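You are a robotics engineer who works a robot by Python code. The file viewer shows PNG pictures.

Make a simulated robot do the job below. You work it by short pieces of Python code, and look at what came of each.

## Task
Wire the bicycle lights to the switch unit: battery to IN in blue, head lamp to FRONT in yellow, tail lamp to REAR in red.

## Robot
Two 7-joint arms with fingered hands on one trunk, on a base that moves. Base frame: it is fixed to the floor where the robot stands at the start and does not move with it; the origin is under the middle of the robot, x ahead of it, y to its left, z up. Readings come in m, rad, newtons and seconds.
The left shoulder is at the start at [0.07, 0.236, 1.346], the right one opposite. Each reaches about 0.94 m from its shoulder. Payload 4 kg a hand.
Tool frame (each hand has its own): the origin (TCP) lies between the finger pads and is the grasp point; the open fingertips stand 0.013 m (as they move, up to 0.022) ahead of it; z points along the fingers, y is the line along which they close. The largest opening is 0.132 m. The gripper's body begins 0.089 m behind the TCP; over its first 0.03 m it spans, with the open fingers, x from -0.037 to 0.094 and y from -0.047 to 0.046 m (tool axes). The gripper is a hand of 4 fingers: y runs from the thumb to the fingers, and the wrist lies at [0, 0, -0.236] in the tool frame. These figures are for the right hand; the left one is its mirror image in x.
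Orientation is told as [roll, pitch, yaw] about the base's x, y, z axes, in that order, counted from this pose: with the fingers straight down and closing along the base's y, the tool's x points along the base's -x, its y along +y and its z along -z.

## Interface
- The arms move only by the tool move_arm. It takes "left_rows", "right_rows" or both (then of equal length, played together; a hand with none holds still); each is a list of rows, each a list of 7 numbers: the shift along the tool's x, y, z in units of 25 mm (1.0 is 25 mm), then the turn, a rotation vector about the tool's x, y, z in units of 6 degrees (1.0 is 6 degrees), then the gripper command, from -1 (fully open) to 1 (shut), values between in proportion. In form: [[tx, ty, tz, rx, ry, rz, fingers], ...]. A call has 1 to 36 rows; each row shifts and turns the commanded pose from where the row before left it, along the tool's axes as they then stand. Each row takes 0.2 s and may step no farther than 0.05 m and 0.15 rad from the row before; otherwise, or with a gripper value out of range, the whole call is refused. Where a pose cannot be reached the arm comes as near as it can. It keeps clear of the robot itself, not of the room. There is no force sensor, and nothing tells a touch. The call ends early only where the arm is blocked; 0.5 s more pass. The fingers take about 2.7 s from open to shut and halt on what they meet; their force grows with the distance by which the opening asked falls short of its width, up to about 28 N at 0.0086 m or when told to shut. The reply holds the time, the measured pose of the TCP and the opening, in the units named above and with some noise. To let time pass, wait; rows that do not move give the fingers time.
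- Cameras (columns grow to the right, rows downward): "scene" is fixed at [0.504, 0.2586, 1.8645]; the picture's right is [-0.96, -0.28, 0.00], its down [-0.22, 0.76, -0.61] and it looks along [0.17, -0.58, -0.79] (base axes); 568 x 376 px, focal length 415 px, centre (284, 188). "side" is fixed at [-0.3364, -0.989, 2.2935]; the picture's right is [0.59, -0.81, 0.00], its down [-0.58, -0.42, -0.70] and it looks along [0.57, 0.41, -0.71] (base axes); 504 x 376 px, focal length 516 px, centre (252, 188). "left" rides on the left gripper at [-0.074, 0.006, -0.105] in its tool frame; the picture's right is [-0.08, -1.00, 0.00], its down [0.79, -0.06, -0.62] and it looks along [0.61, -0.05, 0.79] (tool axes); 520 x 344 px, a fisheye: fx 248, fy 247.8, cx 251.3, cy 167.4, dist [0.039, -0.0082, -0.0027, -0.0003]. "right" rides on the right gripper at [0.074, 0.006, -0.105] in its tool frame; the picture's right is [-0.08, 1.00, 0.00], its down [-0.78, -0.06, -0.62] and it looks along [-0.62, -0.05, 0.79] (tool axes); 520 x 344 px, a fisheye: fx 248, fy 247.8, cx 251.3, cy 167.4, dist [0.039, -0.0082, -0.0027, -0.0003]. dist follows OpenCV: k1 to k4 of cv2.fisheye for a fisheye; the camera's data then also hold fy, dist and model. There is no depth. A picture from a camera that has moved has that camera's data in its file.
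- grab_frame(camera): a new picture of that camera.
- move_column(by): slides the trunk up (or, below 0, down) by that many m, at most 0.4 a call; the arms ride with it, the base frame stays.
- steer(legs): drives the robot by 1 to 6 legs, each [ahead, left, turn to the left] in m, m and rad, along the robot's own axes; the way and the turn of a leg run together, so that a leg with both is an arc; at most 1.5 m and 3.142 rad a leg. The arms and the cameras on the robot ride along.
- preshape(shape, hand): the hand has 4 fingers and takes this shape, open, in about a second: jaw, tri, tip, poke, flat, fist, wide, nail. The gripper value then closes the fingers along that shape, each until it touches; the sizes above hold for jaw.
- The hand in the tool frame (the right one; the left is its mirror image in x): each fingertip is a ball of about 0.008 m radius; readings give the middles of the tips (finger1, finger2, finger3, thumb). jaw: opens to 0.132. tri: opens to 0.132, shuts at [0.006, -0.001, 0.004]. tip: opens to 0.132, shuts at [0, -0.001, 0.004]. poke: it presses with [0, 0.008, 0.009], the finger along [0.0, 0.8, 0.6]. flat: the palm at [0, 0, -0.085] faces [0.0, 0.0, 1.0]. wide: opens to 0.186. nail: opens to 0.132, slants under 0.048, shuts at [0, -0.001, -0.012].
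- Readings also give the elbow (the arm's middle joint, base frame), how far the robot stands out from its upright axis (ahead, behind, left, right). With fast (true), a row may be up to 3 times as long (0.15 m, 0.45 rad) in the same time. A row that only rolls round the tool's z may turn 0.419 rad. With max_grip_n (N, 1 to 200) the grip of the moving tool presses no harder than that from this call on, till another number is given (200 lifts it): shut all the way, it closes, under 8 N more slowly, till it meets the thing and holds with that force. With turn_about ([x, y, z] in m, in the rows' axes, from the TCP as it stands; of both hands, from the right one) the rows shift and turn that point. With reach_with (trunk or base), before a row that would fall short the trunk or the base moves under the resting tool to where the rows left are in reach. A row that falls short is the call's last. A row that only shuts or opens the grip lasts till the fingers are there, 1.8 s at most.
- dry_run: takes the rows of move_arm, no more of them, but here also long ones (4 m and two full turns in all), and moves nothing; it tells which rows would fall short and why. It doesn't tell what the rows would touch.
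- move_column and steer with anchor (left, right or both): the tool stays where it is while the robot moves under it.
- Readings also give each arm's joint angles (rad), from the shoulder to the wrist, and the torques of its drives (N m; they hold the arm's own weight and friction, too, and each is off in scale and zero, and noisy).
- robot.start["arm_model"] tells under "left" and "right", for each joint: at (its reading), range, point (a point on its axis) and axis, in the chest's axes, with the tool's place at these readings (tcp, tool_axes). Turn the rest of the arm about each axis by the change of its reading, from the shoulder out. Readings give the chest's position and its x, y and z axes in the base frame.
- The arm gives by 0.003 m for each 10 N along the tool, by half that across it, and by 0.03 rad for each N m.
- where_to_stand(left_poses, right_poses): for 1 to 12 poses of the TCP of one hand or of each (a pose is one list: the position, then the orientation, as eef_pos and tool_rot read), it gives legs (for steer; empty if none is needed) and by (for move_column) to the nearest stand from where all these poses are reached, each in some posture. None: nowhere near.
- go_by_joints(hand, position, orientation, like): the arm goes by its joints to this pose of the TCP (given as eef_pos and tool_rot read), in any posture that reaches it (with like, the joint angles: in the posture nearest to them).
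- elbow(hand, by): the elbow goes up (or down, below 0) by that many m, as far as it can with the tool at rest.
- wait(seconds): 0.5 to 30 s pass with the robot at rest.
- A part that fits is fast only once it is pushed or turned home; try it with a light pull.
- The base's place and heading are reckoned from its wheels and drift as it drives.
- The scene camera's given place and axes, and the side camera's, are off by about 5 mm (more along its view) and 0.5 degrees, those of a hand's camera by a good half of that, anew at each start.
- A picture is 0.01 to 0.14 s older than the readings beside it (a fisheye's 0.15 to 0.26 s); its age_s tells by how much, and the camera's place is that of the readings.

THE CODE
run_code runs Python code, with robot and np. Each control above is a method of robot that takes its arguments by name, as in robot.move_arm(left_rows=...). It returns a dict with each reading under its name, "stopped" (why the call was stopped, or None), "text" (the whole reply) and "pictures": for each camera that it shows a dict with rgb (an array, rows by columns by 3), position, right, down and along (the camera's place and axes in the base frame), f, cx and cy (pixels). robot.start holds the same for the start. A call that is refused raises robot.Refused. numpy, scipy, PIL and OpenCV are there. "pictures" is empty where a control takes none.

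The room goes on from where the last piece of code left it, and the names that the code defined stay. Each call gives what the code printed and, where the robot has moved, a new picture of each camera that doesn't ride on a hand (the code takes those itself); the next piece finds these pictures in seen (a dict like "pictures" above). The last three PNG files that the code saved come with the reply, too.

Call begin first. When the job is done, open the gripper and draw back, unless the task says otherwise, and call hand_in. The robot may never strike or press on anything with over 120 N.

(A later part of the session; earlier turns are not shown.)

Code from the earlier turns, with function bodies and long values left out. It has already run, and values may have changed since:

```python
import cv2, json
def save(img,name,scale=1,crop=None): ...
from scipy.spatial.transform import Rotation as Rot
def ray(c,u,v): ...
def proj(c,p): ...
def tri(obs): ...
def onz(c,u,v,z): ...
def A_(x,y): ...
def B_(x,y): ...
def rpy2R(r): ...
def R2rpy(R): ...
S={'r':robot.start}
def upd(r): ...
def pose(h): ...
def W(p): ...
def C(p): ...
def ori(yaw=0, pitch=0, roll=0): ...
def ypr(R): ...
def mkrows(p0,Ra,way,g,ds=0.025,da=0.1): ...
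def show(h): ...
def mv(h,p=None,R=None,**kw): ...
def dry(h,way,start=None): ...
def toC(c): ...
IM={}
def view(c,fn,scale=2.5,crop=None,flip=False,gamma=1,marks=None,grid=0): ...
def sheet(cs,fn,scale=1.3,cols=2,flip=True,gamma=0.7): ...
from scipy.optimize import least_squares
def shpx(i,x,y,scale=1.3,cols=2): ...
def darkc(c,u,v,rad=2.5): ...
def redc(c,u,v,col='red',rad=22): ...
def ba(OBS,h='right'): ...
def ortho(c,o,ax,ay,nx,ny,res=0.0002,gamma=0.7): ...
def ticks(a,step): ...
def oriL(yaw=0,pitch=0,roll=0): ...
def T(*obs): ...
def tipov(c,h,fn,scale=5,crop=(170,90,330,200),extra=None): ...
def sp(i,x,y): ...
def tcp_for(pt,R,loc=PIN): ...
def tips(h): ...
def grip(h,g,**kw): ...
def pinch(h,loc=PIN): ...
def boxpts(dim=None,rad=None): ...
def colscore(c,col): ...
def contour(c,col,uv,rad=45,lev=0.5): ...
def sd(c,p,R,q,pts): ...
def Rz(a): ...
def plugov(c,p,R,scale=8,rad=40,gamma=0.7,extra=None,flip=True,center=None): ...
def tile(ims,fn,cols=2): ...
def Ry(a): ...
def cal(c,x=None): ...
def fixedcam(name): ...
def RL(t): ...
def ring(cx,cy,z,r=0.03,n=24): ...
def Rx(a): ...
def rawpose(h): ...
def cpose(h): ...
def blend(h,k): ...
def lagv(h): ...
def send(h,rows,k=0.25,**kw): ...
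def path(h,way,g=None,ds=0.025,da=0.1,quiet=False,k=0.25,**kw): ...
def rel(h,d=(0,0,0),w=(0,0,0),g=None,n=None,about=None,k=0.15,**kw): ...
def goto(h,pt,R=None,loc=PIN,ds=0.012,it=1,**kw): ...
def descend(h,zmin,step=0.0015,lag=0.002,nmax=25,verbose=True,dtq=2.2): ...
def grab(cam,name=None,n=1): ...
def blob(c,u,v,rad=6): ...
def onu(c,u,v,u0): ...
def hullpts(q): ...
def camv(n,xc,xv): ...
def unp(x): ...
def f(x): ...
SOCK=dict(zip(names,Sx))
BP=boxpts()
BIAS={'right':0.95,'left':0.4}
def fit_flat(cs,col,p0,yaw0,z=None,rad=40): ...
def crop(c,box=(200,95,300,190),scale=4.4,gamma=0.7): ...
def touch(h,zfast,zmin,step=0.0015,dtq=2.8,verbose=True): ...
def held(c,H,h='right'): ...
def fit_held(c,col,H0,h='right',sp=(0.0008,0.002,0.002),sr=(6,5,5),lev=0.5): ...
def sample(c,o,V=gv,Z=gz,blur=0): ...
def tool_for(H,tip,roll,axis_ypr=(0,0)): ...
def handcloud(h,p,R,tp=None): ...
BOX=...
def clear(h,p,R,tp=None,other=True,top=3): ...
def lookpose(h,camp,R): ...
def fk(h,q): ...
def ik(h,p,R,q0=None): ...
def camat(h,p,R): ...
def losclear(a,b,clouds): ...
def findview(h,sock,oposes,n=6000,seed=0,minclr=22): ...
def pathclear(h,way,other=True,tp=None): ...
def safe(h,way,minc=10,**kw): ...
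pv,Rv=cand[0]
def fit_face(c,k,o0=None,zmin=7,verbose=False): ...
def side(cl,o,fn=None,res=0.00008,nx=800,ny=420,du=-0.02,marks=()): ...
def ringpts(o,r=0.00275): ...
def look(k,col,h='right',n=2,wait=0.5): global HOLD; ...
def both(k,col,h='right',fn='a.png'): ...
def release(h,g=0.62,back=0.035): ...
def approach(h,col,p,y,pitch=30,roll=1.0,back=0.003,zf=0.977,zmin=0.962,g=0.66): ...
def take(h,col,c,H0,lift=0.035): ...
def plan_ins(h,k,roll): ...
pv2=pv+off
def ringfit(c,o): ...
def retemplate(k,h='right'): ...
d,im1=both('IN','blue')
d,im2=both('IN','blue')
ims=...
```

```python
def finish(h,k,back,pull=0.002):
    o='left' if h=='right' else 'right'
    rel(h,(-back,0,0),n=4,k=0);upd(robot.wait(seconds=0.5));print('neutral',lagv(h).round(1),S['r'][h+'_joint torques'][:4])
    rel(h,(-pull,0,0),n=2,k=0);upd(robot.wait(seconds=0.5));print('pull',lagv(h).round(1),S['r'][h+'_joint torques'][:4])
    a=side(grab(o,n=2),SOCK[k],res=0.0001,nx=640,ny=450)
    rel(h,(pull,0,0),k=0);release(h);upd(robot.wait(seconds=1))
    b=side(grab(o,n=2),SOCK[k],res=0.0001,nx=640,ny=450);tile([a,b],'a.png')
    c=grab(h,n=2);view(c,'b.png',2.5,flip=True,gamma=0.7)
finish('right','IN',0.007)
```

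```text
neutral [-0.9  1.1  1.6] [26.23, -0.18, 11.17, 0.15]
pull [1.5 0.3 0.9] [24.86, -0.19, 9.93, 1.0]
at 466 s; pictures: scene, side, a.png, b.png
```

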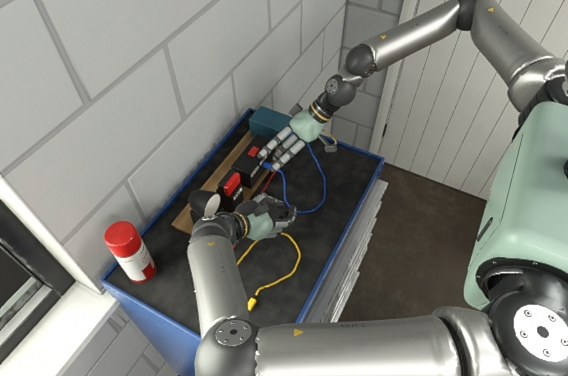

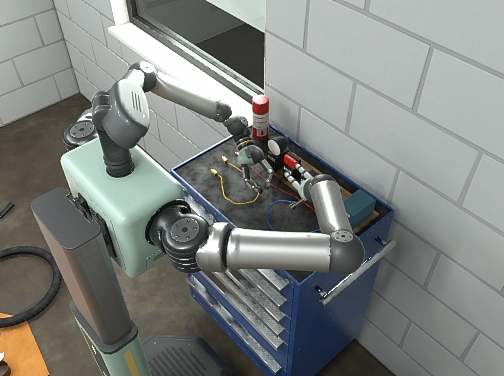

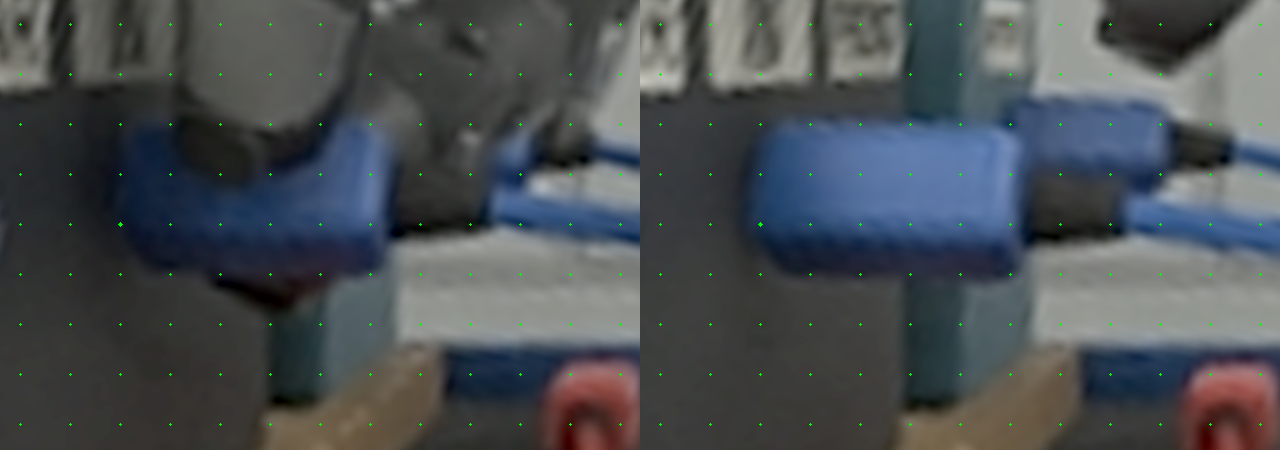

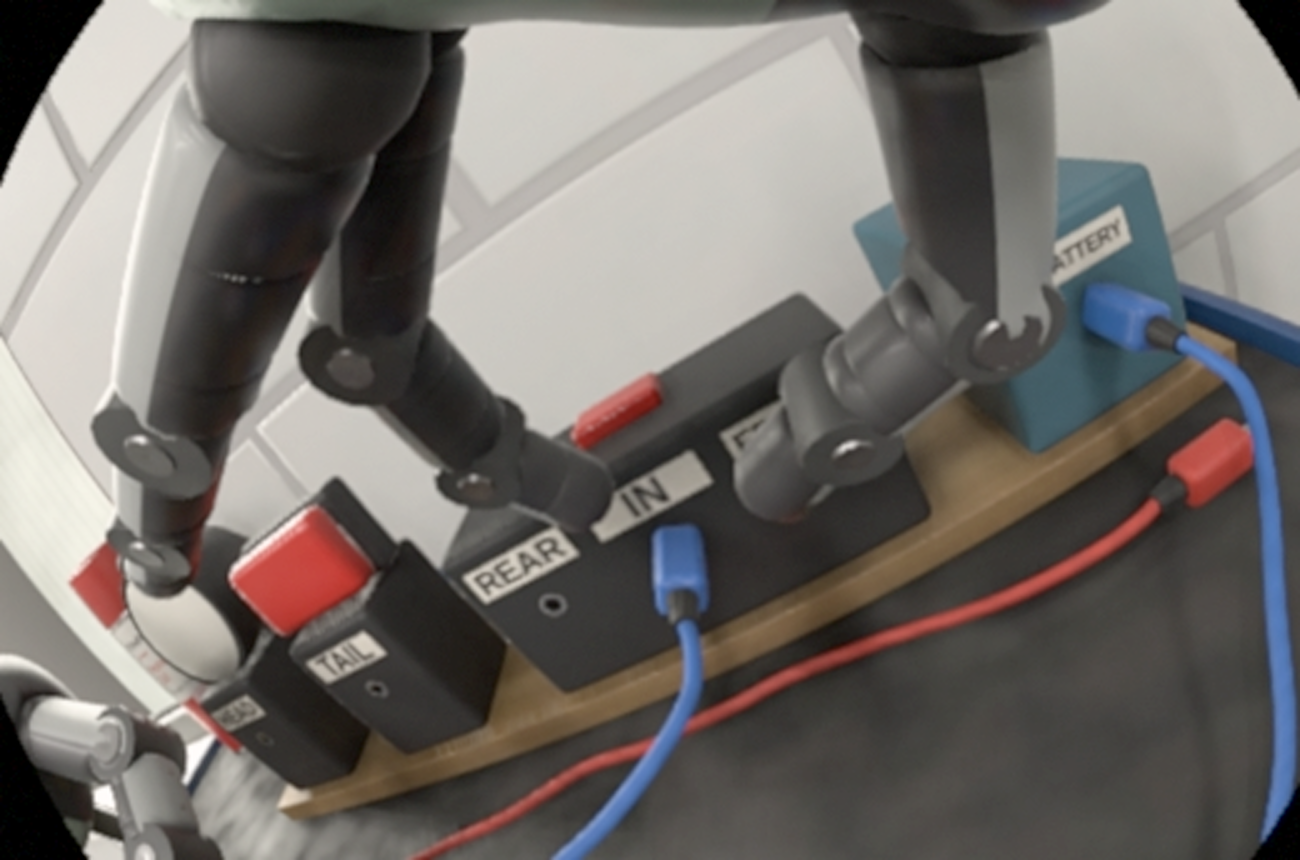

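```python
c=cal(IM['b12']);inv=view(c,'tmp.png',2.5,flip=True);pp,RR=c['poses']['right']
def ontool(xy,x0):
    o,d=ray(*inv(*xy));o=RR.T@(o-pp);d=RR.T@d;return o+d*(x0-o[0])/d[0]
print('thumb knuckle',ontool((985,350),0.012),'thumb joint',ontool((820,450),0.011),'f2 knuckle',ontool((388,370),0.011),'f2 joint',ontool((520,483),0.009),'f1 knuckle',ontool((185,465),0.034))
import os;os.remove('tmp.png')
def addplug(k):
    o=SOCK[k];BOX['plug'+k]=((0.800,o[1]-0.0075,o[2]-0.0075),(0.836,o[1]+0.0075,o[2]+0.0075));BOX['cab'+k]=((0.765,o[1]-0.005,o[2]-0.018),(0.80,o[1]+0.007,o[2]+0.002))
addplug('BAT');addplug('IN')
safe('left',[(pv2+(-0.01,0.08,0.05),Rv),((0.70,0.14,1.17),oriL(-70,45)),((0.70,0.34,1.2),oriL(-45,25))],minc=15)
cs=cal(grab('scene'));pa=onz(cs,*redc(cs,216,300,'yellow'),0.967);print(pa)
Rq=ori(72,30,1)
safe('right',[((0.74,-0.26,1.11),ori(10,30,10)),((0.72,-0.02,1.09),ori(65,30)),(tcp_for(pa+(-0.003,-0.01,0.04),Rq),Rq)],minc=12)
upd(robot.wait(seconds=0.6));blend('right',0.4);c=grab('right','y0',n=2);view(c,'a.png',2.5,flip=True,gamma=0.9)
p,y,e=fit_flat([c],'yellow',pa,72,z=0.968);print(p,y,e)
```

```text
thumb knuckle [ 0.012  -0.0444 -0.043 ] thumb joint [ 0.011  -0.0229 -0.0198] f2 knuckle [ 0.011   0.0409 -0.0443] f2 joint [ 0.009   0.0282 -0.013 ] f1 knuckle [ 0.034  0.058 -0.055]
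{'headlamp': 34.3, 'table': 40.1, 'head': 47.6, 'taillens': 50.8} every row is in reach
left p [0.6995 0.3405 1.2003] ypr [135. -25.  -0.] gap 0.01 q [2.44, 1.37, -2.149, 1.592, -1.464, 0.403, -0.532] elb [0.323 0.426 1.408]
   err mm [-0.5  0.5  0.3] lag [-1.5  1.4  0.9]
[0.7485 0.1099 0.967 ]
{'plugIN': 28.0, 'switch': 30.9, 'cabIN': 33.1, 'table': 34.8} every row is in reach
right p [0.7442 0.0984 1.0102] ypr [72.  30.   0.9] gap 0.0252 q [1.674, -0.133, -1.951, 1.246, -0.7, 0.129, 0.232] elb [ 0.592 -0.303  1.37 ]
   err mm [-0.   0.1 -0.3] lag [-0.   0.4 -0.8]
[0.7465 0.1096 0.968 ] 77.4183561083613 0.1721389082984104
at 477 s; pictures: scene, side, a.png
```

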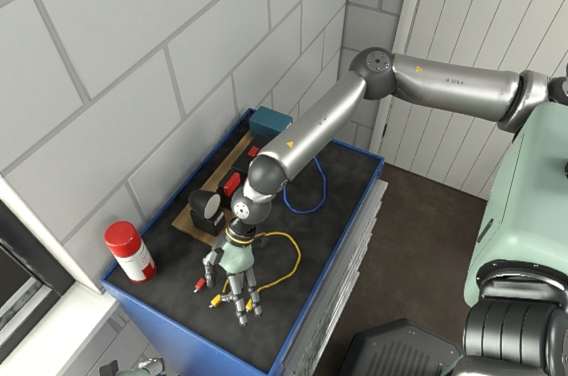

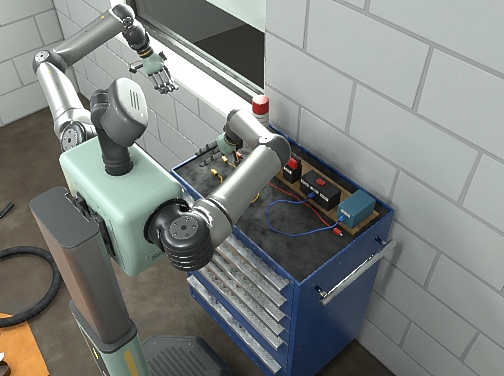

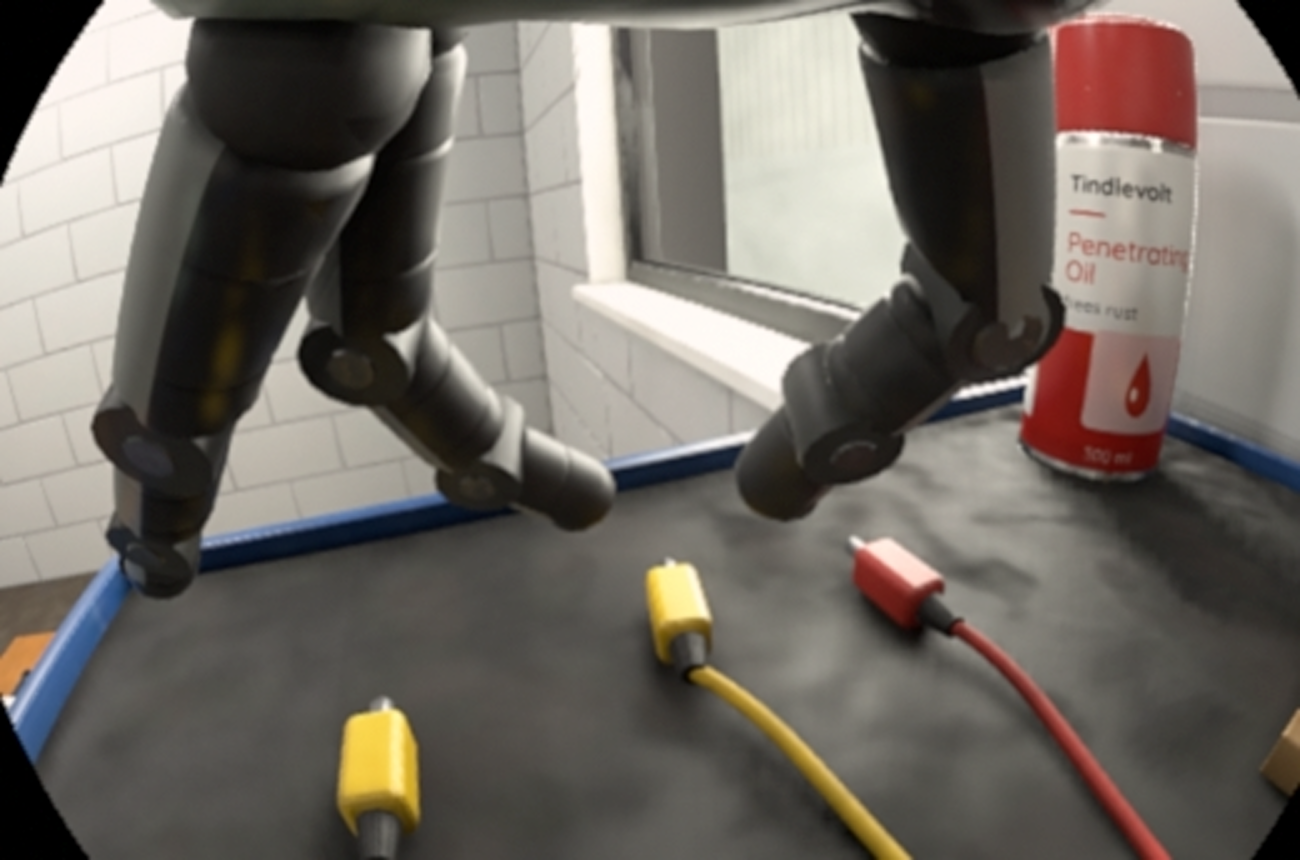

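```python
def handcloud(h,p,R,tp=None):
    tp=np.array(S['r'][h+'_fingertips']) if tp is None else np.array(tp);sx=1 if h=='right' else -1;L=[]
    def cap(a,b,r,n=6):
        for t in np.linspace(0,1,n):L.append([*(np.array(a)*(1-t)+np.array(b)*t),r])
    for i,t in enumerate(tp):
        s=1 if i<3 else -1;e=max(abs(t[1])-0.012,0);base=[t[0],0.034*s,-0.095];kn=np.array([t[0],s*(0.0435+0.27*e),-0.044-0.16*e])
        mid=kn*0.42+t*0.58+np.array([0,s*0.002,0.002])
        cap(base,kn,0.0135);cap(kn,mid,0.012);cap(mid,t,0.0095 if i==3 else 0.0085)
    for x in(-0.018,0.018):
        for y in(-0.026,0.026):cap([x,y,-0.11],[x,y,-0.16],0.022)
    cap([0,0,-0.19],[0,0,-0.26],0.052);cap([sx*0.04,0.006,-0.125],[sx*0.078,0.006,-0.108],0.019)
    L=np.array(L);return p+L[:,:3]@R.T,L[:,3]
c,HOLD0=approach('right','yellow',p,y)
tipov(c,'right','a.png',4,(100,70,400,230))
```

```text
fit [0.748  0.1111 0.968 ] 77.3 [0.7502 0.1206 0.9622] 77.3 0.16
fit [0.7492 0.1148 0.9651] 78.4 [0.7501 0.1186 0.9631] 79.1 0.2
z 0.9757 lag 1.4 dq 0.3 | z 0.9742 lag -0.2 dq -0.2 | z 0.9727 lag -0.0 dq 0.4 | z 0.9712 lag 1.2 dq -2.7 | z 0.9697 lag 2.3 dq -3.2
plug-pinch in plug axes mm [ 12.7   0.5 -11.5] yaw 80.7 [78.6 30.   1.1] lag [0.7 0.8 2.4]
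at 485 s; pictures: scene, side, a.png
```

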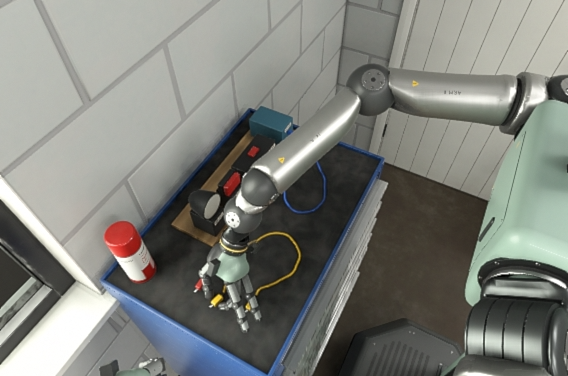

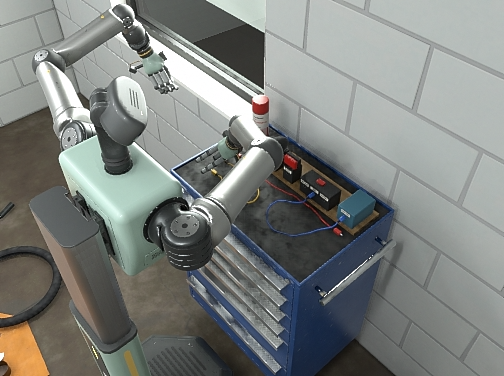

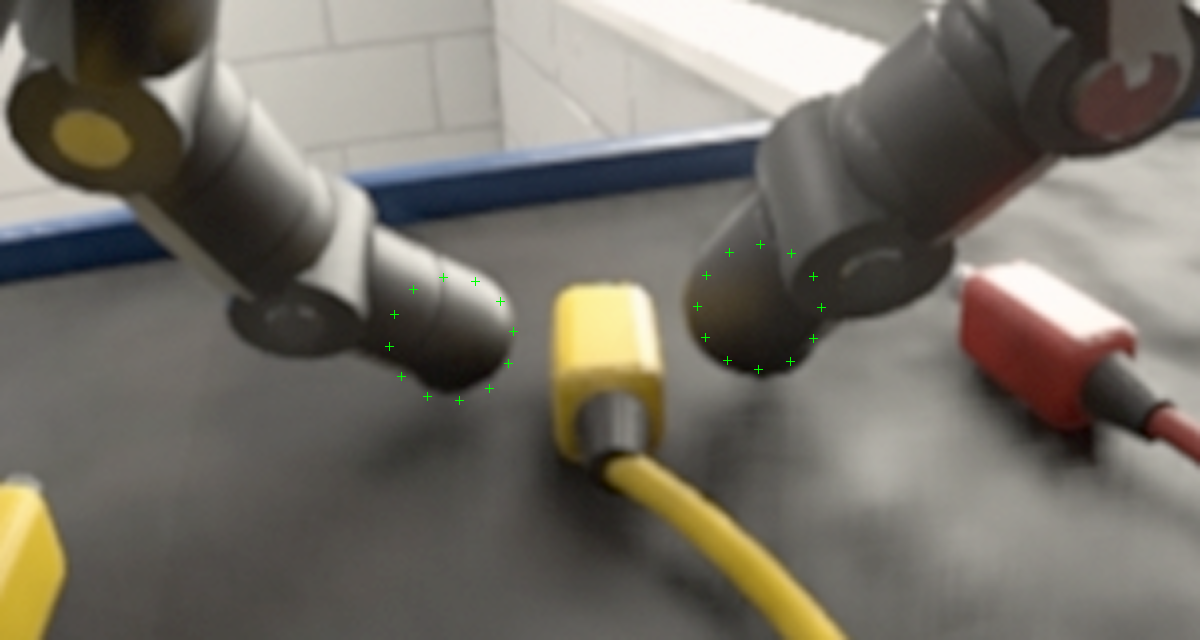

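```python
def settle_fit(h,col,p,y):
    upd(robot.wait(seconds=0.5));c=grab(h,n=2);z=pinch(h)[2]-0.0048;p,y,e=fit_flat([c],col,np.r_[p[:2],z],y,z=z)
    d=Rz(y).T@(p-pinch(h))
    print('plug-pinch in plug axes mm',(d*1000).round(1),'yaw',round(y,1),ypr(cpose(h)[1]).round(1),'lag',lagv(h).round(1),round(e,2))
    pp,RR=cpose(h);return c,(RR.T@(p-pp),RR.T@Rz(y)),p,y,d
def approach(h,col,p,y,pitch=30,roll=1.0,back=0.0035,zf=0.977,zmin=0.962,g=0.66):
    mk=ori if h=='right' else oriL;sg=1 if h=='right' else -1
    grip(h,g)
    for hz in(0.024,0.017):
        R=mk(y,pitch,sg*roll);goto(h,p+Rz(y)@(-back,0,0)+(0,0,hz),R);upd(robot.wait(seconds=0.5));blend(h,0.3)
        c=grab(h,n=2);p,y,e=fit_flat([c],col,p,y,z=p[2]);print('fit',p,round(y,1),round(e,2))
    R=mk(y,pitch,sg*roll);goto(h,np.r_[(p+Rz(y)@(-back,0,0))[:2],pinch(h)[2]-0.003],R)
    touch(h,zf,zmin)
    return settle_fit(h,col,p,y)
c,HOLD0,p,y,d=settle_fit('right','yellow',np.array([0.747,0.11,0.965]),79)
rel('right',(0,0,0.006),k=0);rel('right',Rz(y)@(d[0]-0.0035,d[1],0),k=0.2)
touch('right',0.976,0.962);c,HOLD0,p,y,d=settle_fit('right','yellow',p,y)
tipov(c,'right','a.png',4,(100,70,400,230))
```

```text
plug-pinch in plug axes mm [-2.2  0.9 -4.8] yaw 77.6 [78.6 30.   1.1] lag [0.7 0.8 2.5] 0.29
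z 0.9742 lag 1.5 dq 0.3 | z 0.9727 lag 0.8 dq -0.3 | z 0.9712 lag 1.5 dq -1.8 | z 0.9697 lag 2.6 dq -3.8
plug-pinch in plug axes mm [ 3.9  0.4 -4.8] yaw 77.5 [78.6 30.   1.2] lag [1.1 0.8 3. ] 0.36
at 490 s; pictures: scene, side, a.png
```

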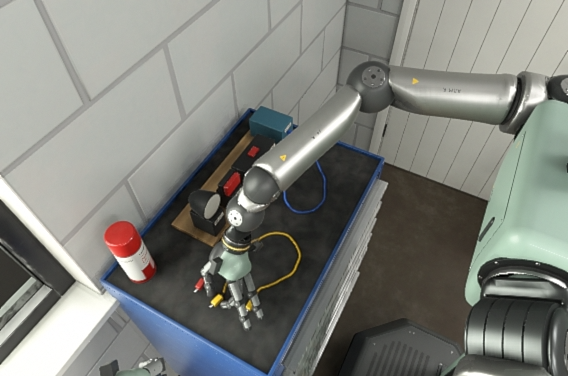

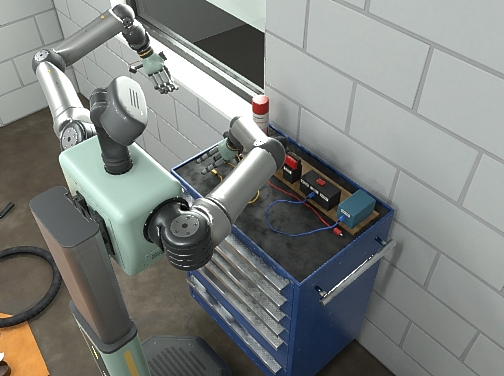

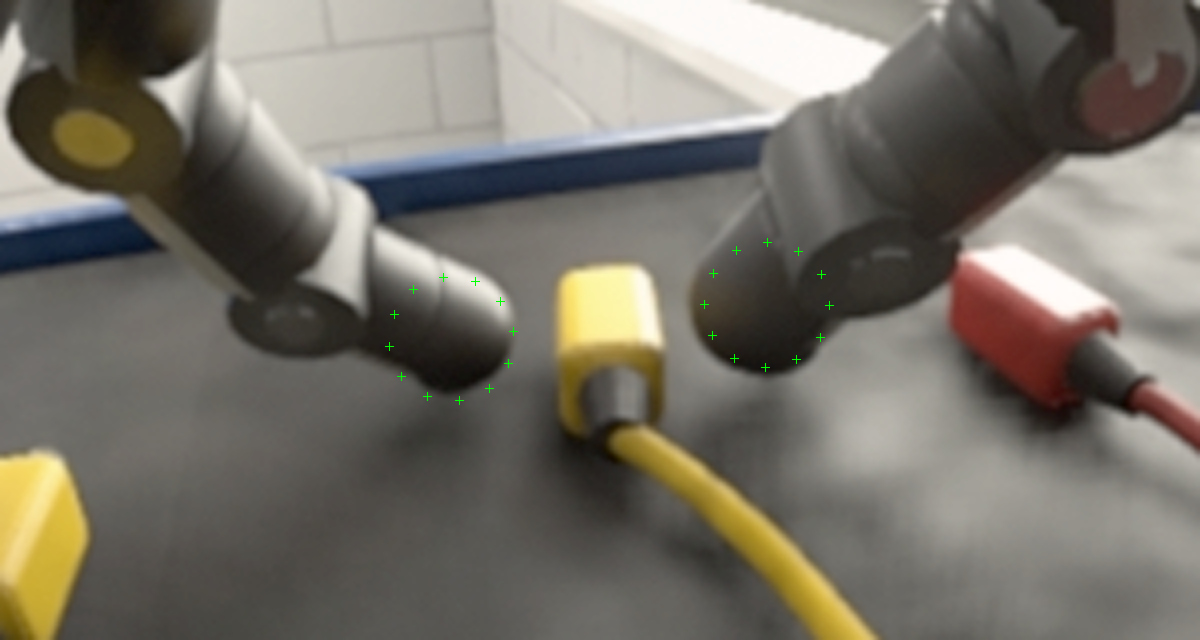

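```python
def fit_held(c,col,H0,h='right',sp=(0.0005,0.002,0.002),sr=(6,5,5),lev=0.5):
    c=cal(c);p0,Ra=held(c,H0,h);q=hullpts(contour(c,col,proj(c,p0),rad=30,lev=lev))
    def un(x): return p0+Ra@x[:3],Ra@Rot.from_rotvec(x[3:6]).as_matrix()
    def rho(r): return np.sign(r)*np.sqrt(np.log1p((r/0.45)**2))*0.6
    def f(x,rob):
        p,R=un(x);r=sd(c,p,R,q,BP)-BIAS[c['cam']]-x[6]
        return np.r_[rho(r) if rob else r*0.7,x[:3]/sp,x[3:6]/np.radians(sr),x[6]/0.6]
    xs=[.001]*3+[.03]*3+[1]
    s=least_squares(f,np.zeros(7),x_scale=xs,args=(0,));s=least_squares(f,s.x,x_scale=xs,args=(1,))
    p,R=un(s.x);pp,RR=c['poses'][h]
    return (RR.T@(p-pp),RR.T@R),np.r_[s.x[:3]*1000,np.degrees(s.x[3:6]),s.x[6]],np.median(np.abs(sd(c,p,R,q,BP)-BIAS[c['cam']]-s.x[6]))
HOLD,c2=take('right','yellow',c,HOLD0);print(HOLD[0]*1000)
for r_ in(22,25,28):ops=plan_ins('right','FRONT',r_)
```

```text
0.0141 [[0.0225, 0.0777, 0.0036], [0.0002, 0.0092, 0.003], [-0.0227, 0.0766, 0.004], [0.0, -0.0151, 0.0036]] [-0.8033 -0.449  -0.6378]
shift in the grip [ 0.   -0.6   0.37  3.27 -0.73  0.98 -0.26] 0.22
[-1.121  -1.1528  9.7571]
seated clearance {'switch': 3.1, 'button': 10.5, 'plugIN': 19.2, 'cabIN': 23.1} [-10.0486  27.6091  22.4124]
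seated clearance {'switch': 6.6, 'button': 11.2, 'plugIN': 20.9, 'plugBAT': 22.6} [-11.5717  27.0462  25.7295]
seated clearance {'switch': 9.1, 'button': 12.6, 'plugBAT': 20.0, 'plugIN': 22.4} [-13.0479  26.4064  29.0112]
at 495 s; pictures: scene, side, a.png
```

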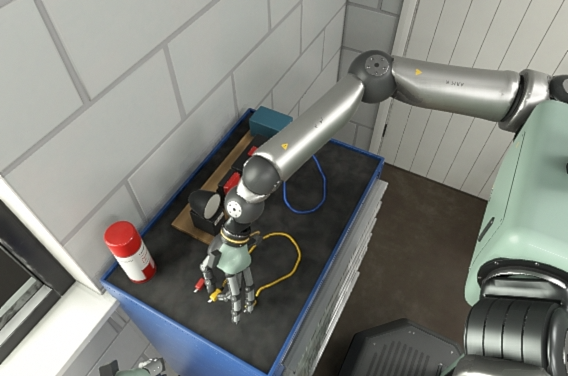

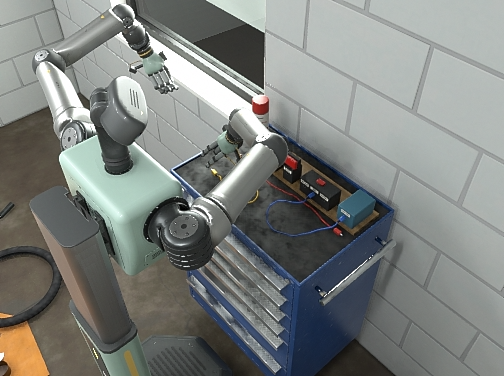

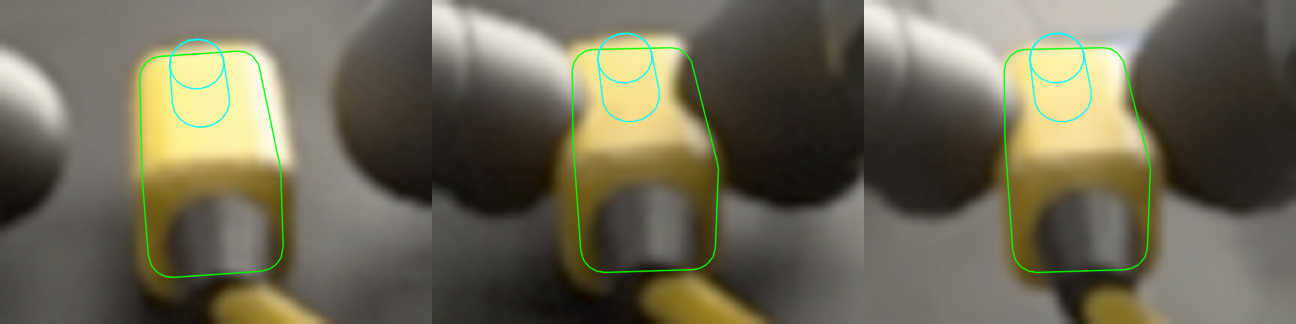

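```python
ops=plan_ins('right','FRONT',32)
safe('right',[((0.735,0.05,1.07),ori(65,30)),((0.70,-0.15,1.08),ori(35,30,5)),((0.72,-0.31,1.06),ori(0,28,20)),(ops[0][0]+(-0.02,0,0.01),ops[0][1]),ops[0]],minc=10,ds=0.012)
pv2=pv+SOCK['FRONT']-SOCK['BAT']
safe('left',[((0.70,0.12,1.17),oriL(-70,45)),(pv2+(-0.01,0.08,0.05),Rv),(pv2,Rv)],minc=15,ds=0.02)
upd(robot.wait(seconds=0.5));blend('right',0.4);blend('left',0.4)
t=retemplate('FRONT')
d,im=both('FRONT','yellow');tile(im,'a.png');view(grab('right'),'b.png',2.5,flip=True,gamma=0.7);tile([t],'c.png',1)
```

```text
seated clearance {'switch': 9.1, 'button': 15.3, 'plugBAT': 16.8, 'cabBAT': 19.1} [-14.9353  25.4388  33.3268]
{'cabBAT': 20.0, 'cabIN': 27.5, 'table': 29.5, 'plugIN': 29.8} every row is in reach
right p [ 0.7783 -0.3119  1.0194] ypr [-14.8  25.5  33.3] gap 0.0147 q [1.627, 1.031, -1.941, 1.979, -0.543, -0.204, 0.934] elb [ 0.457 -0.66   1.346]
   err mm [-0.1 -0.5  0.4] lag [-0.4 -1.5  1.2]
{'headlamp': 30.7, 'hand': 37.8, 'table': 39.3, 'taillens': 42.9} every row is in reach
left p [ 0.7111 -0.1817  1.0349] ypr [ 36.7 -53.  -30.6] gap 0.01 q [1.599, 0.534, -2.079, 1.511, -0.239, 0.752, -0.88] elb [0.563 0.245 1.342]
   err mm [ 0.4  0.7 -0.4] lag [ 1.3  2.2 -1.1]
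ring shift [ 0.   1.  -0.6] [ 0.8353 -0.3072  1.0101]
tip-socket mm [-30.46  -2.07   1.88] socket off [-0.  -0.1 -0. ] lag [-0.4 -0.8 -0.1] tq [23.89, -0.69, 11.5, 1.02]
at 514 s; pictures: scene, side, a.png, b.png, c.png
```

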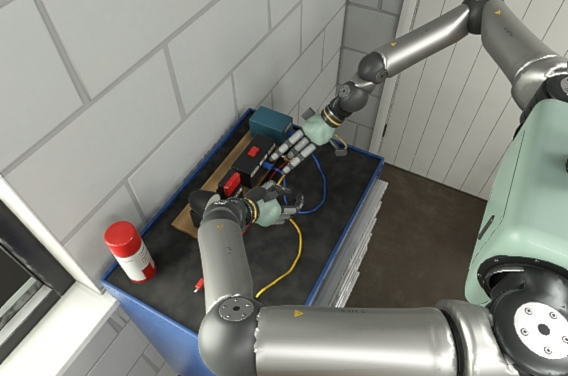

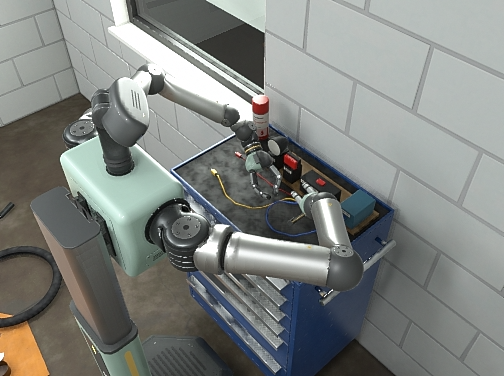

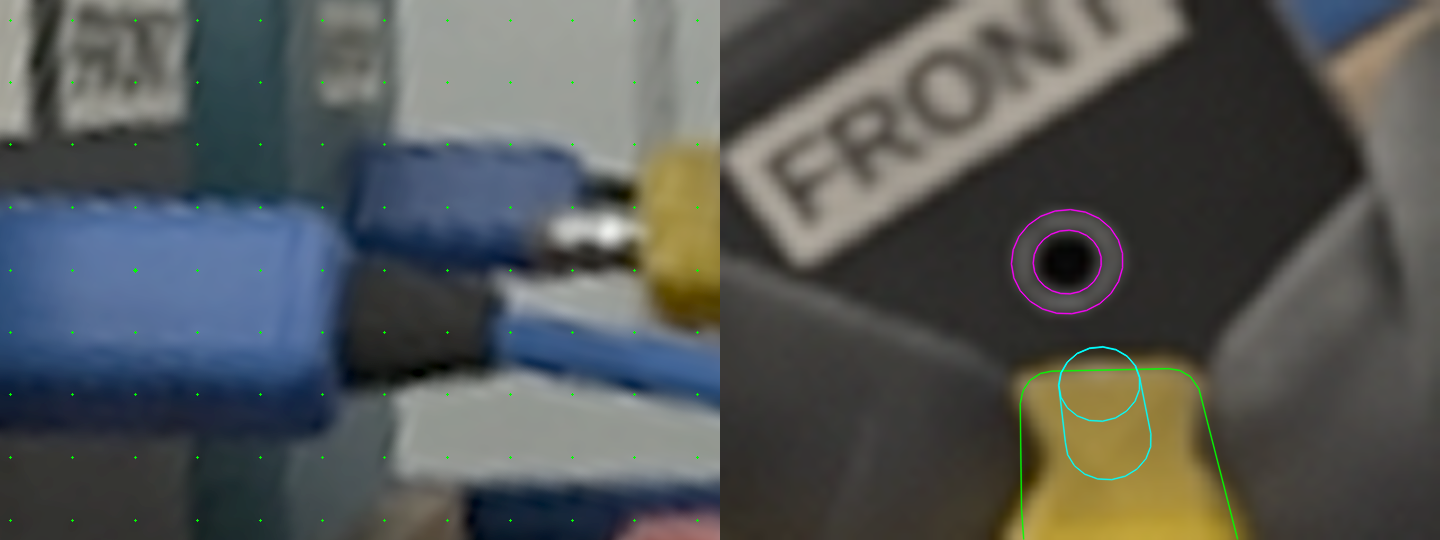

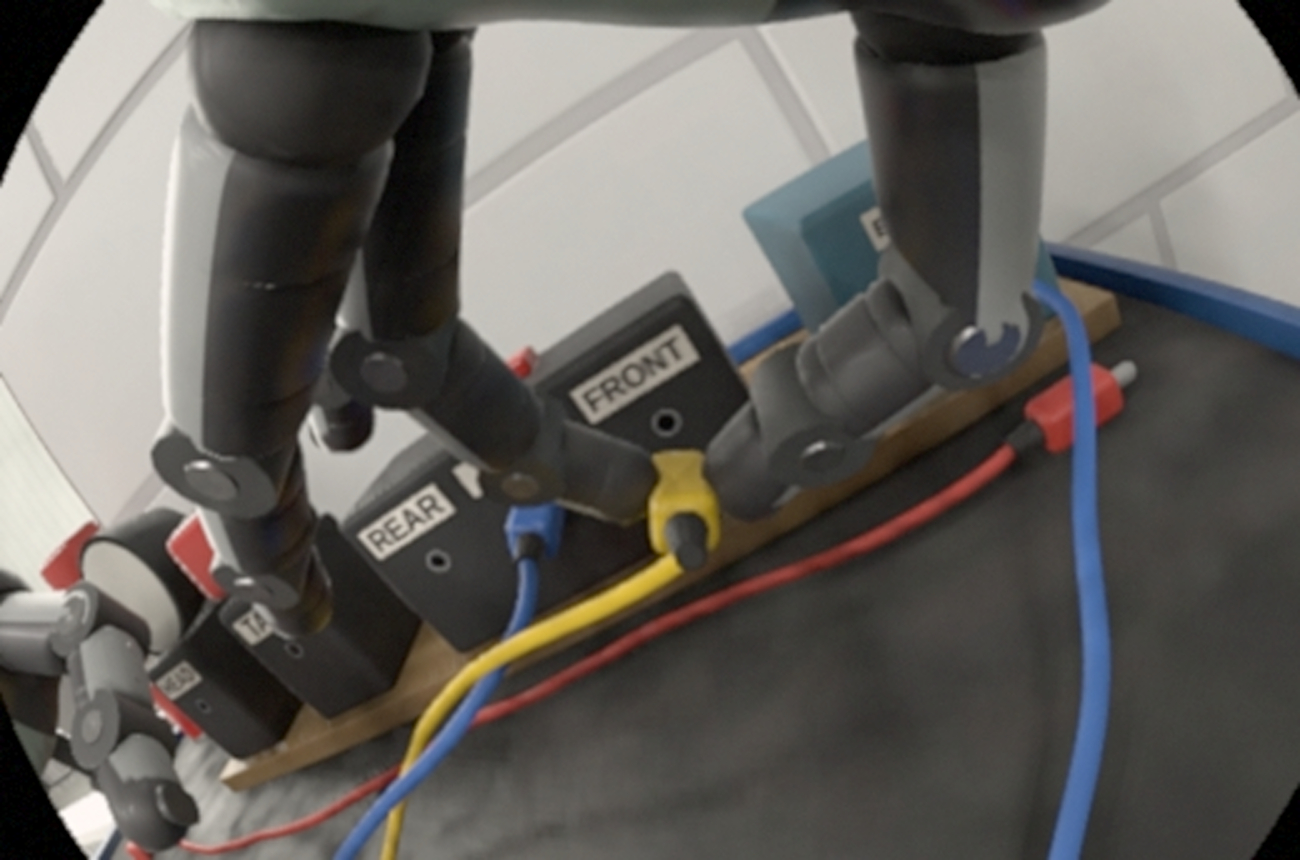

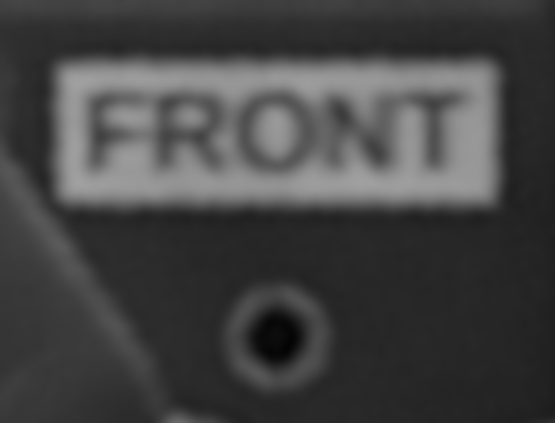

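```python
Q=Rx(16);pv3=SOCK['FRONT']+Q@(pv2-SOCK['FRONT'])+(0.004,0.004,0);Rv3=Q@Rv
print([clear('left',pv3,Rv3,other=o) for o in ops])
safe('left',[(pv3,Rv3)],minc=15,ds=0.015)
rel('right',(0.021,0.0021,-0.002),n=4,k=0.3)
d,im=both('FRONT','yellow');tile(im,'a.png')
cs=grab('scene');view(cs,'b.png',5,(170,110,380,330))
```

```text
[{'hand': 35.4, 'headlamp': 40.1, 'taillens': 48.9}, {'headlamp': 40.1, 'hand': 44.1, 'taillens': 48.9}, {'headlamp': 40.1, 'taillens': 48.9, 'hand': 49.7}]
{'headlamp': 31.7, 'hand': 36.3, 'table': 41.7, 'taillens': 42.3} every row is in reach
left p [ 0.7149 -0.1905  1.0687] ypr [ 49.5 -41.9 -13.3] gap 0.01 q [1.806, 0.414, -2.103, 1.553, -0.464, 0.696, -0.744] elb [0.572 0.206 1.408]
   err mm [ 0.2 -0.3 -0.1] lag [ 0.7 -0.8 -0.2]
tip-socket mm [-9.74  0.86 -0.01] socket off [ 0.7 -0.9  0.2] lag [ 0.7 -0.5  0.6] tq [25.04, -0.35, 11.59, 0.7]
at 517 s; pictures: scene, side, a.png, b.png
```

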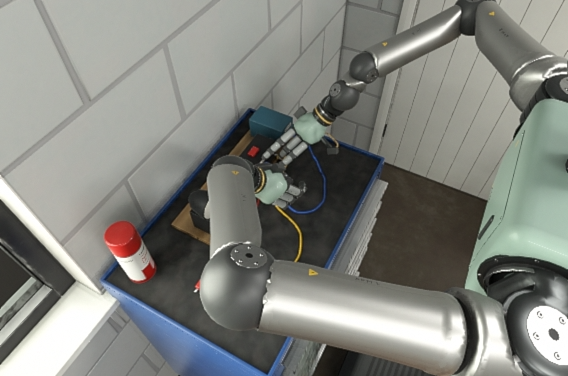

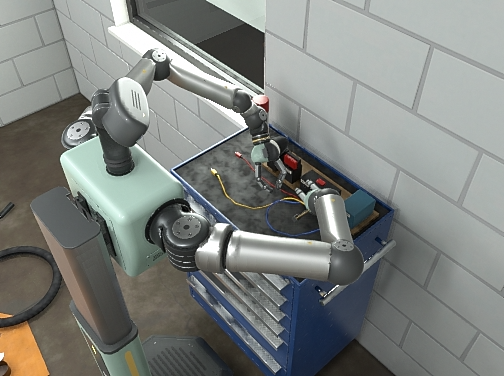

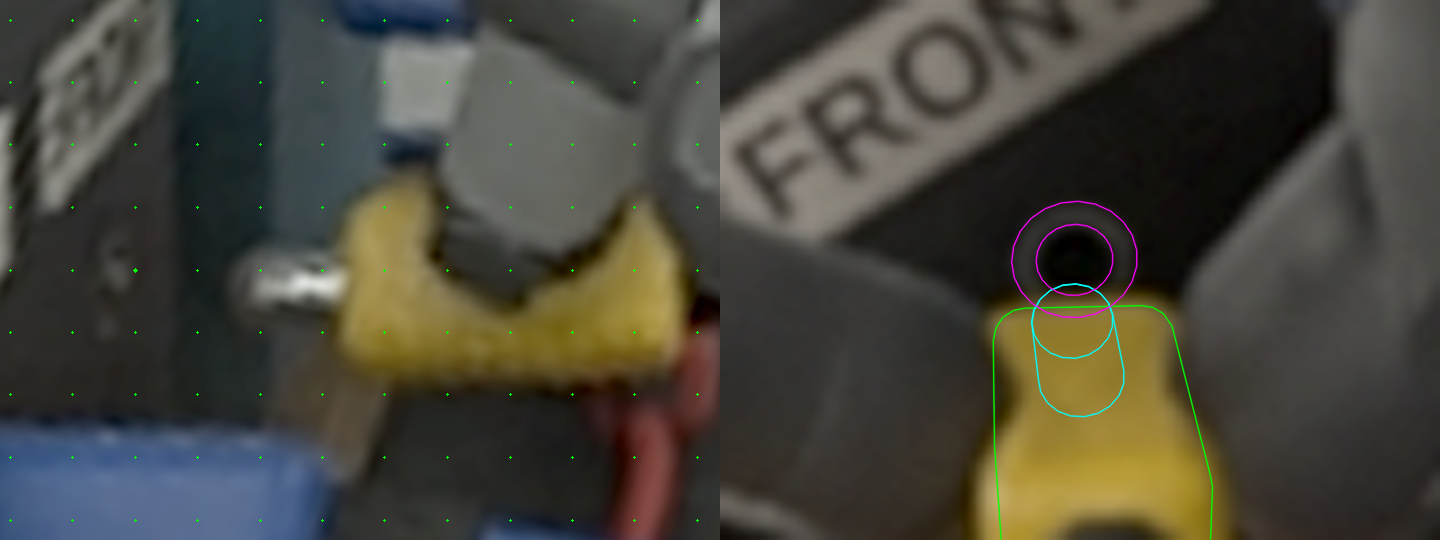

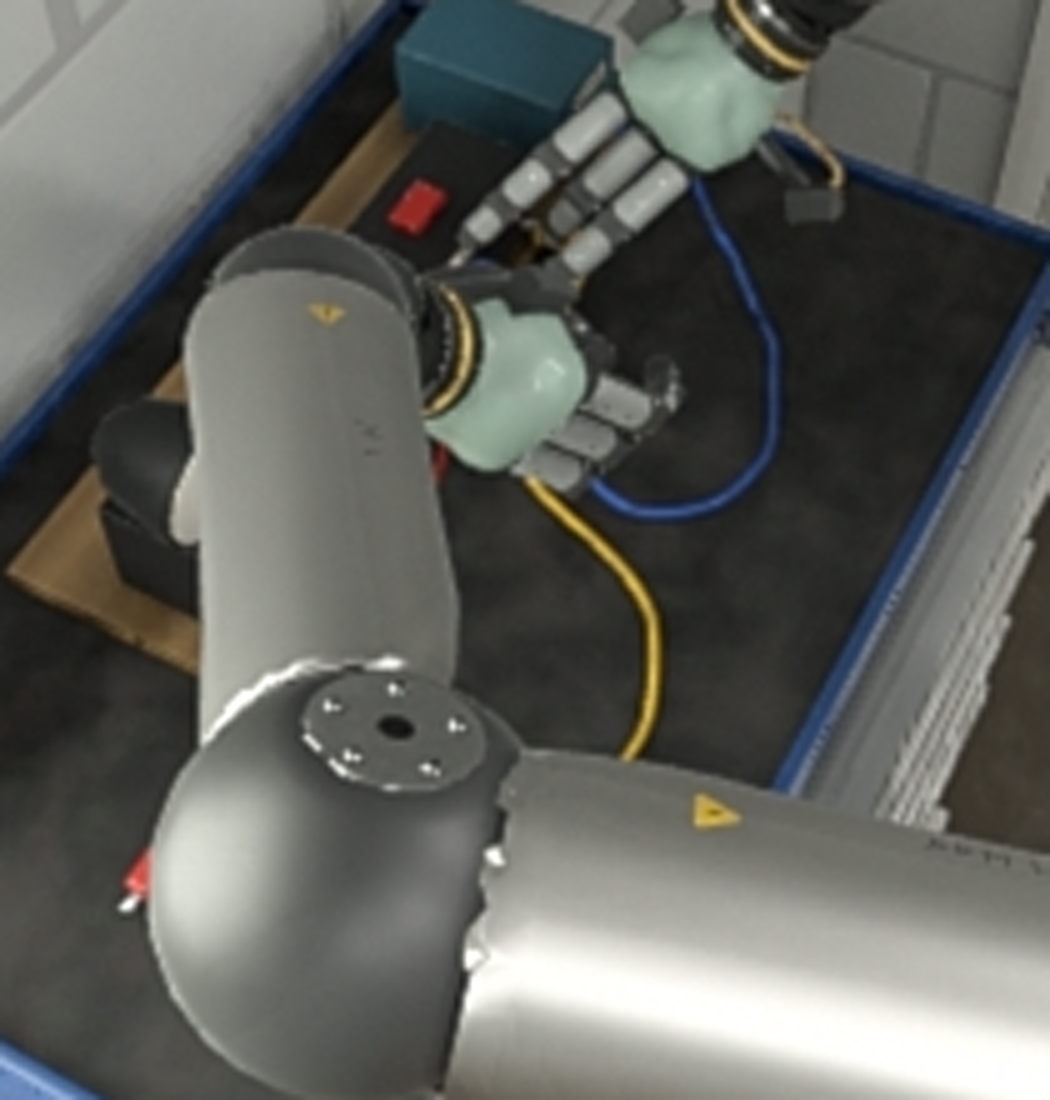

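```python
rel('right',(0.0065,-0.0006,-0.0006),n=3,k=0.2)
d,im=both('FRONT','yellow');tile(im,'a.png')
```

```text
tip-socket mm [-4.38 -0.01 -0.13] socket off [ 1.9 -0.7 -0.3] lag [ 0.4 -0.3  0.4] tq [25.56, -0.48, 11.76, 0.44]
at 519 s; pictures: scene, side, a.png
```

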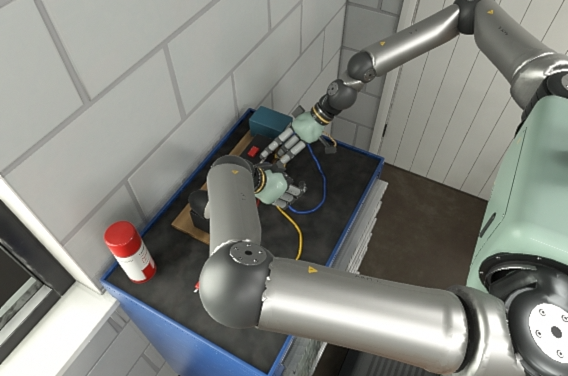

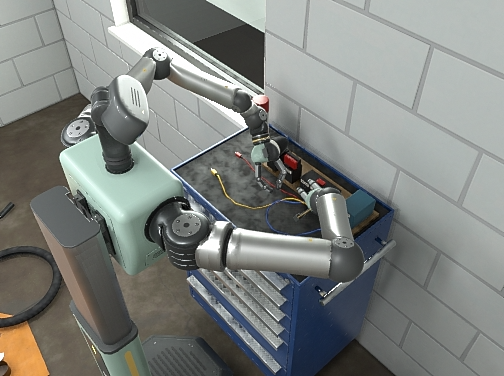

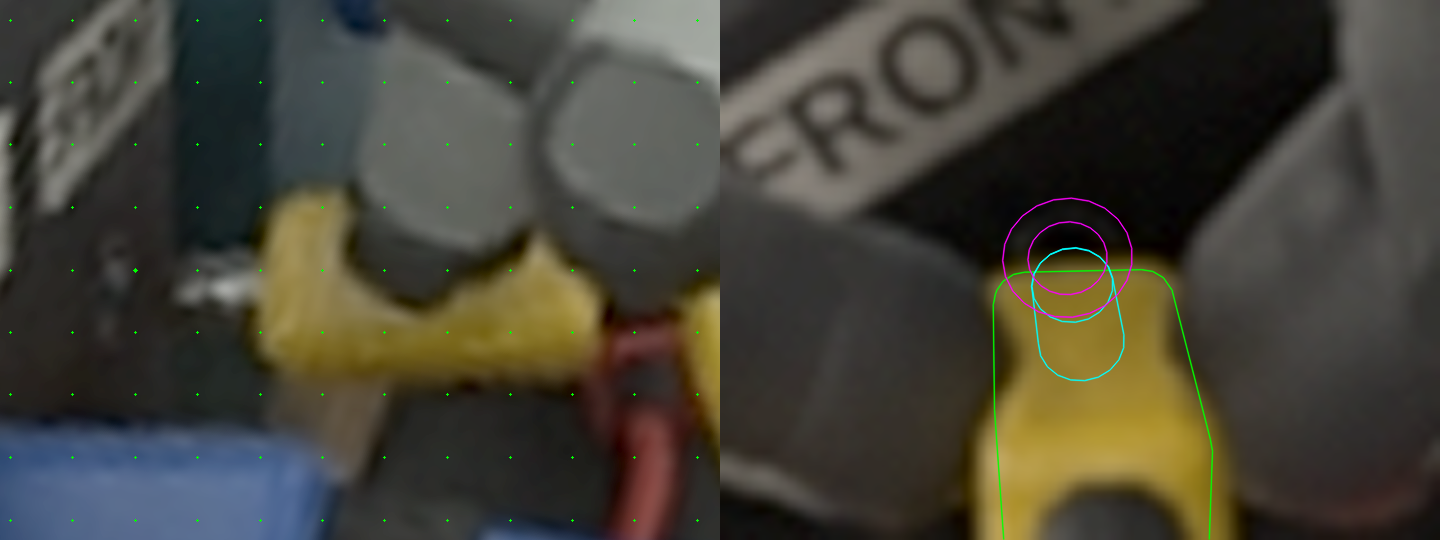

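```python
def steps(h,k,col,L,sc=0.7):
    ims=[]
    for st in L:
        rel(h,np.array(st)/1000,n=2,k=0);d,im=both(k,col,h);ims+=im
    tile([cv2.resize(a,None,fx=sc,fy=sc) for a in ims],'a.png')
steps('right','FRONT','yellow',[(3,0,-0.3),(3,0,0),(3,0,-0.4)])
```

```text
tip-socket mm [-1.11  0.84 -1.5 ] socket off [ 1.7 -1.6  0.8] lag [ 1.2  0.7 -0.6] tq [25.59, 0.21, 11.55, 0.61]
tip-socket mm [ 0.49  0.65 -1.29] socket off [ 3.1 -1.4  0.6] lag [-0.   1.2 -1.4] tq [26.2, -0.78, 12.1, 0.03]
tip-socket mm [ 1.5   0.54 -1.29] socket off [ 5.1 -1.3  0.2] lag [-1.1  0.5  0. ] tq [27.49, -0.87, 12.95, -0.77]
at 522 s; pictures: scene, side, a.png
```

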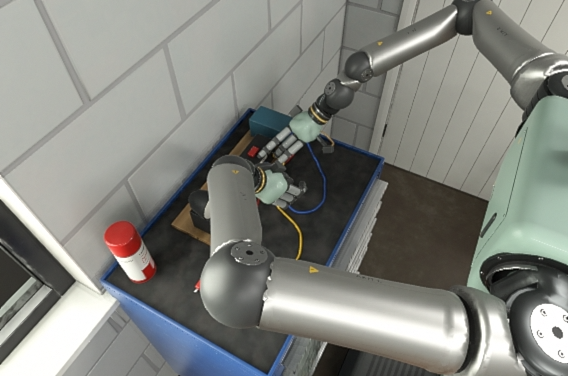

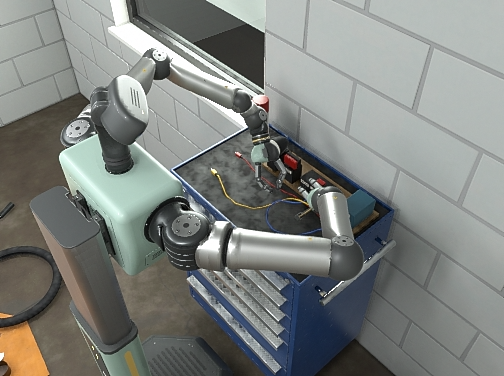

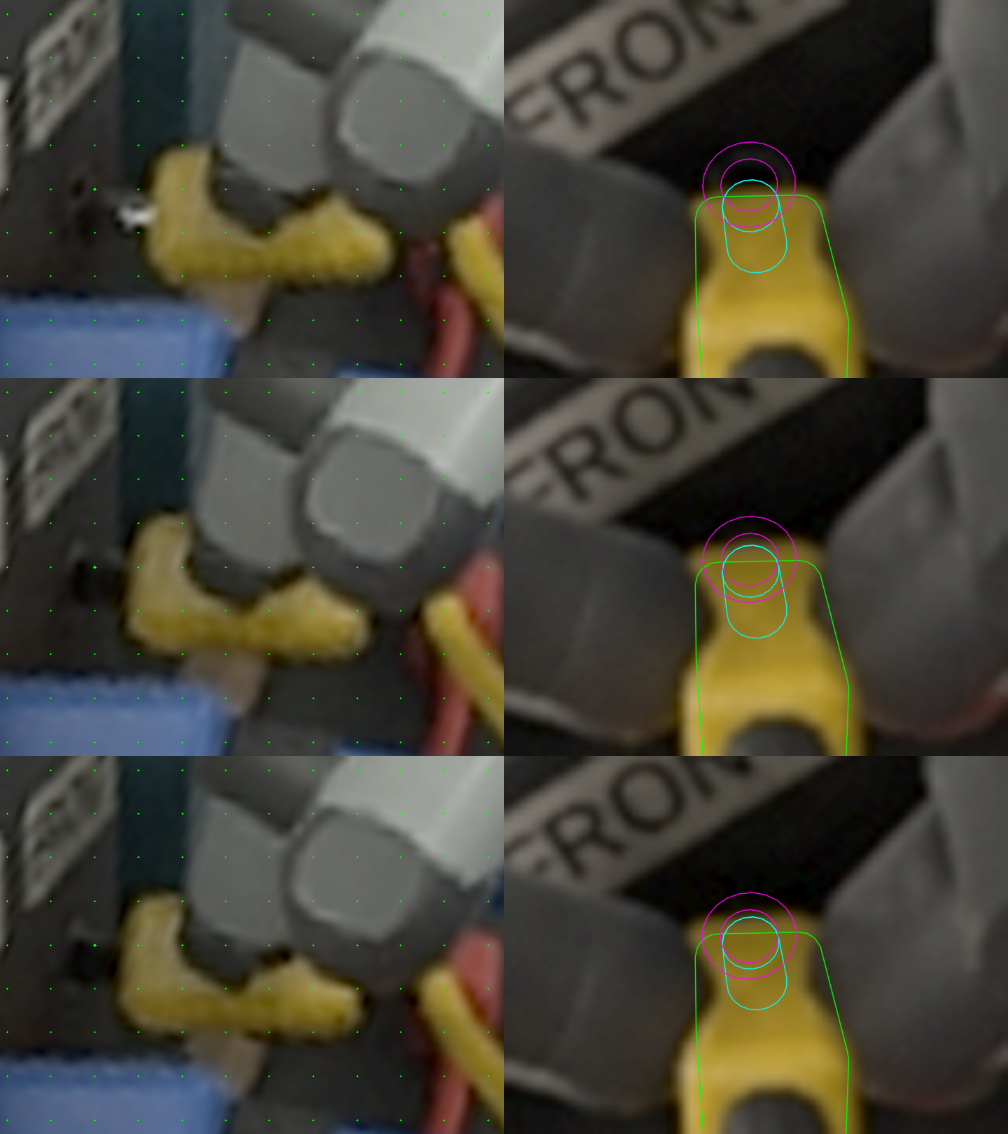

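```python
steps('right','FRONT','yellow',[(2.5,-0.3,0.8),(3,0,0),(3,0,0)])
```

```text
tip-socket mm [ 3.25  0.35 -0.84] socket off [ 5.8 -1.4  0.5] lag [-3.3  1.1 -1.3] tq [28.3, -1.08, 13.67, -1.28]
tip-socket mm [ 4.31  0.14 -0.94] socket off [ 7.7 -1.2  0.6] lag [-3.8  0.6 -0.1] tq [28.9, -0.6, 14.0, -2.36]
tip-socket mm [-200.76  -40.65   86.31] socket off [215.8  39.6 -86.6] lag [-6.9 -0.8 -0.7] tq [29.92, -0.61, 14.6, -3.07]
at 526 s; pictures: scene, side, a.png
```

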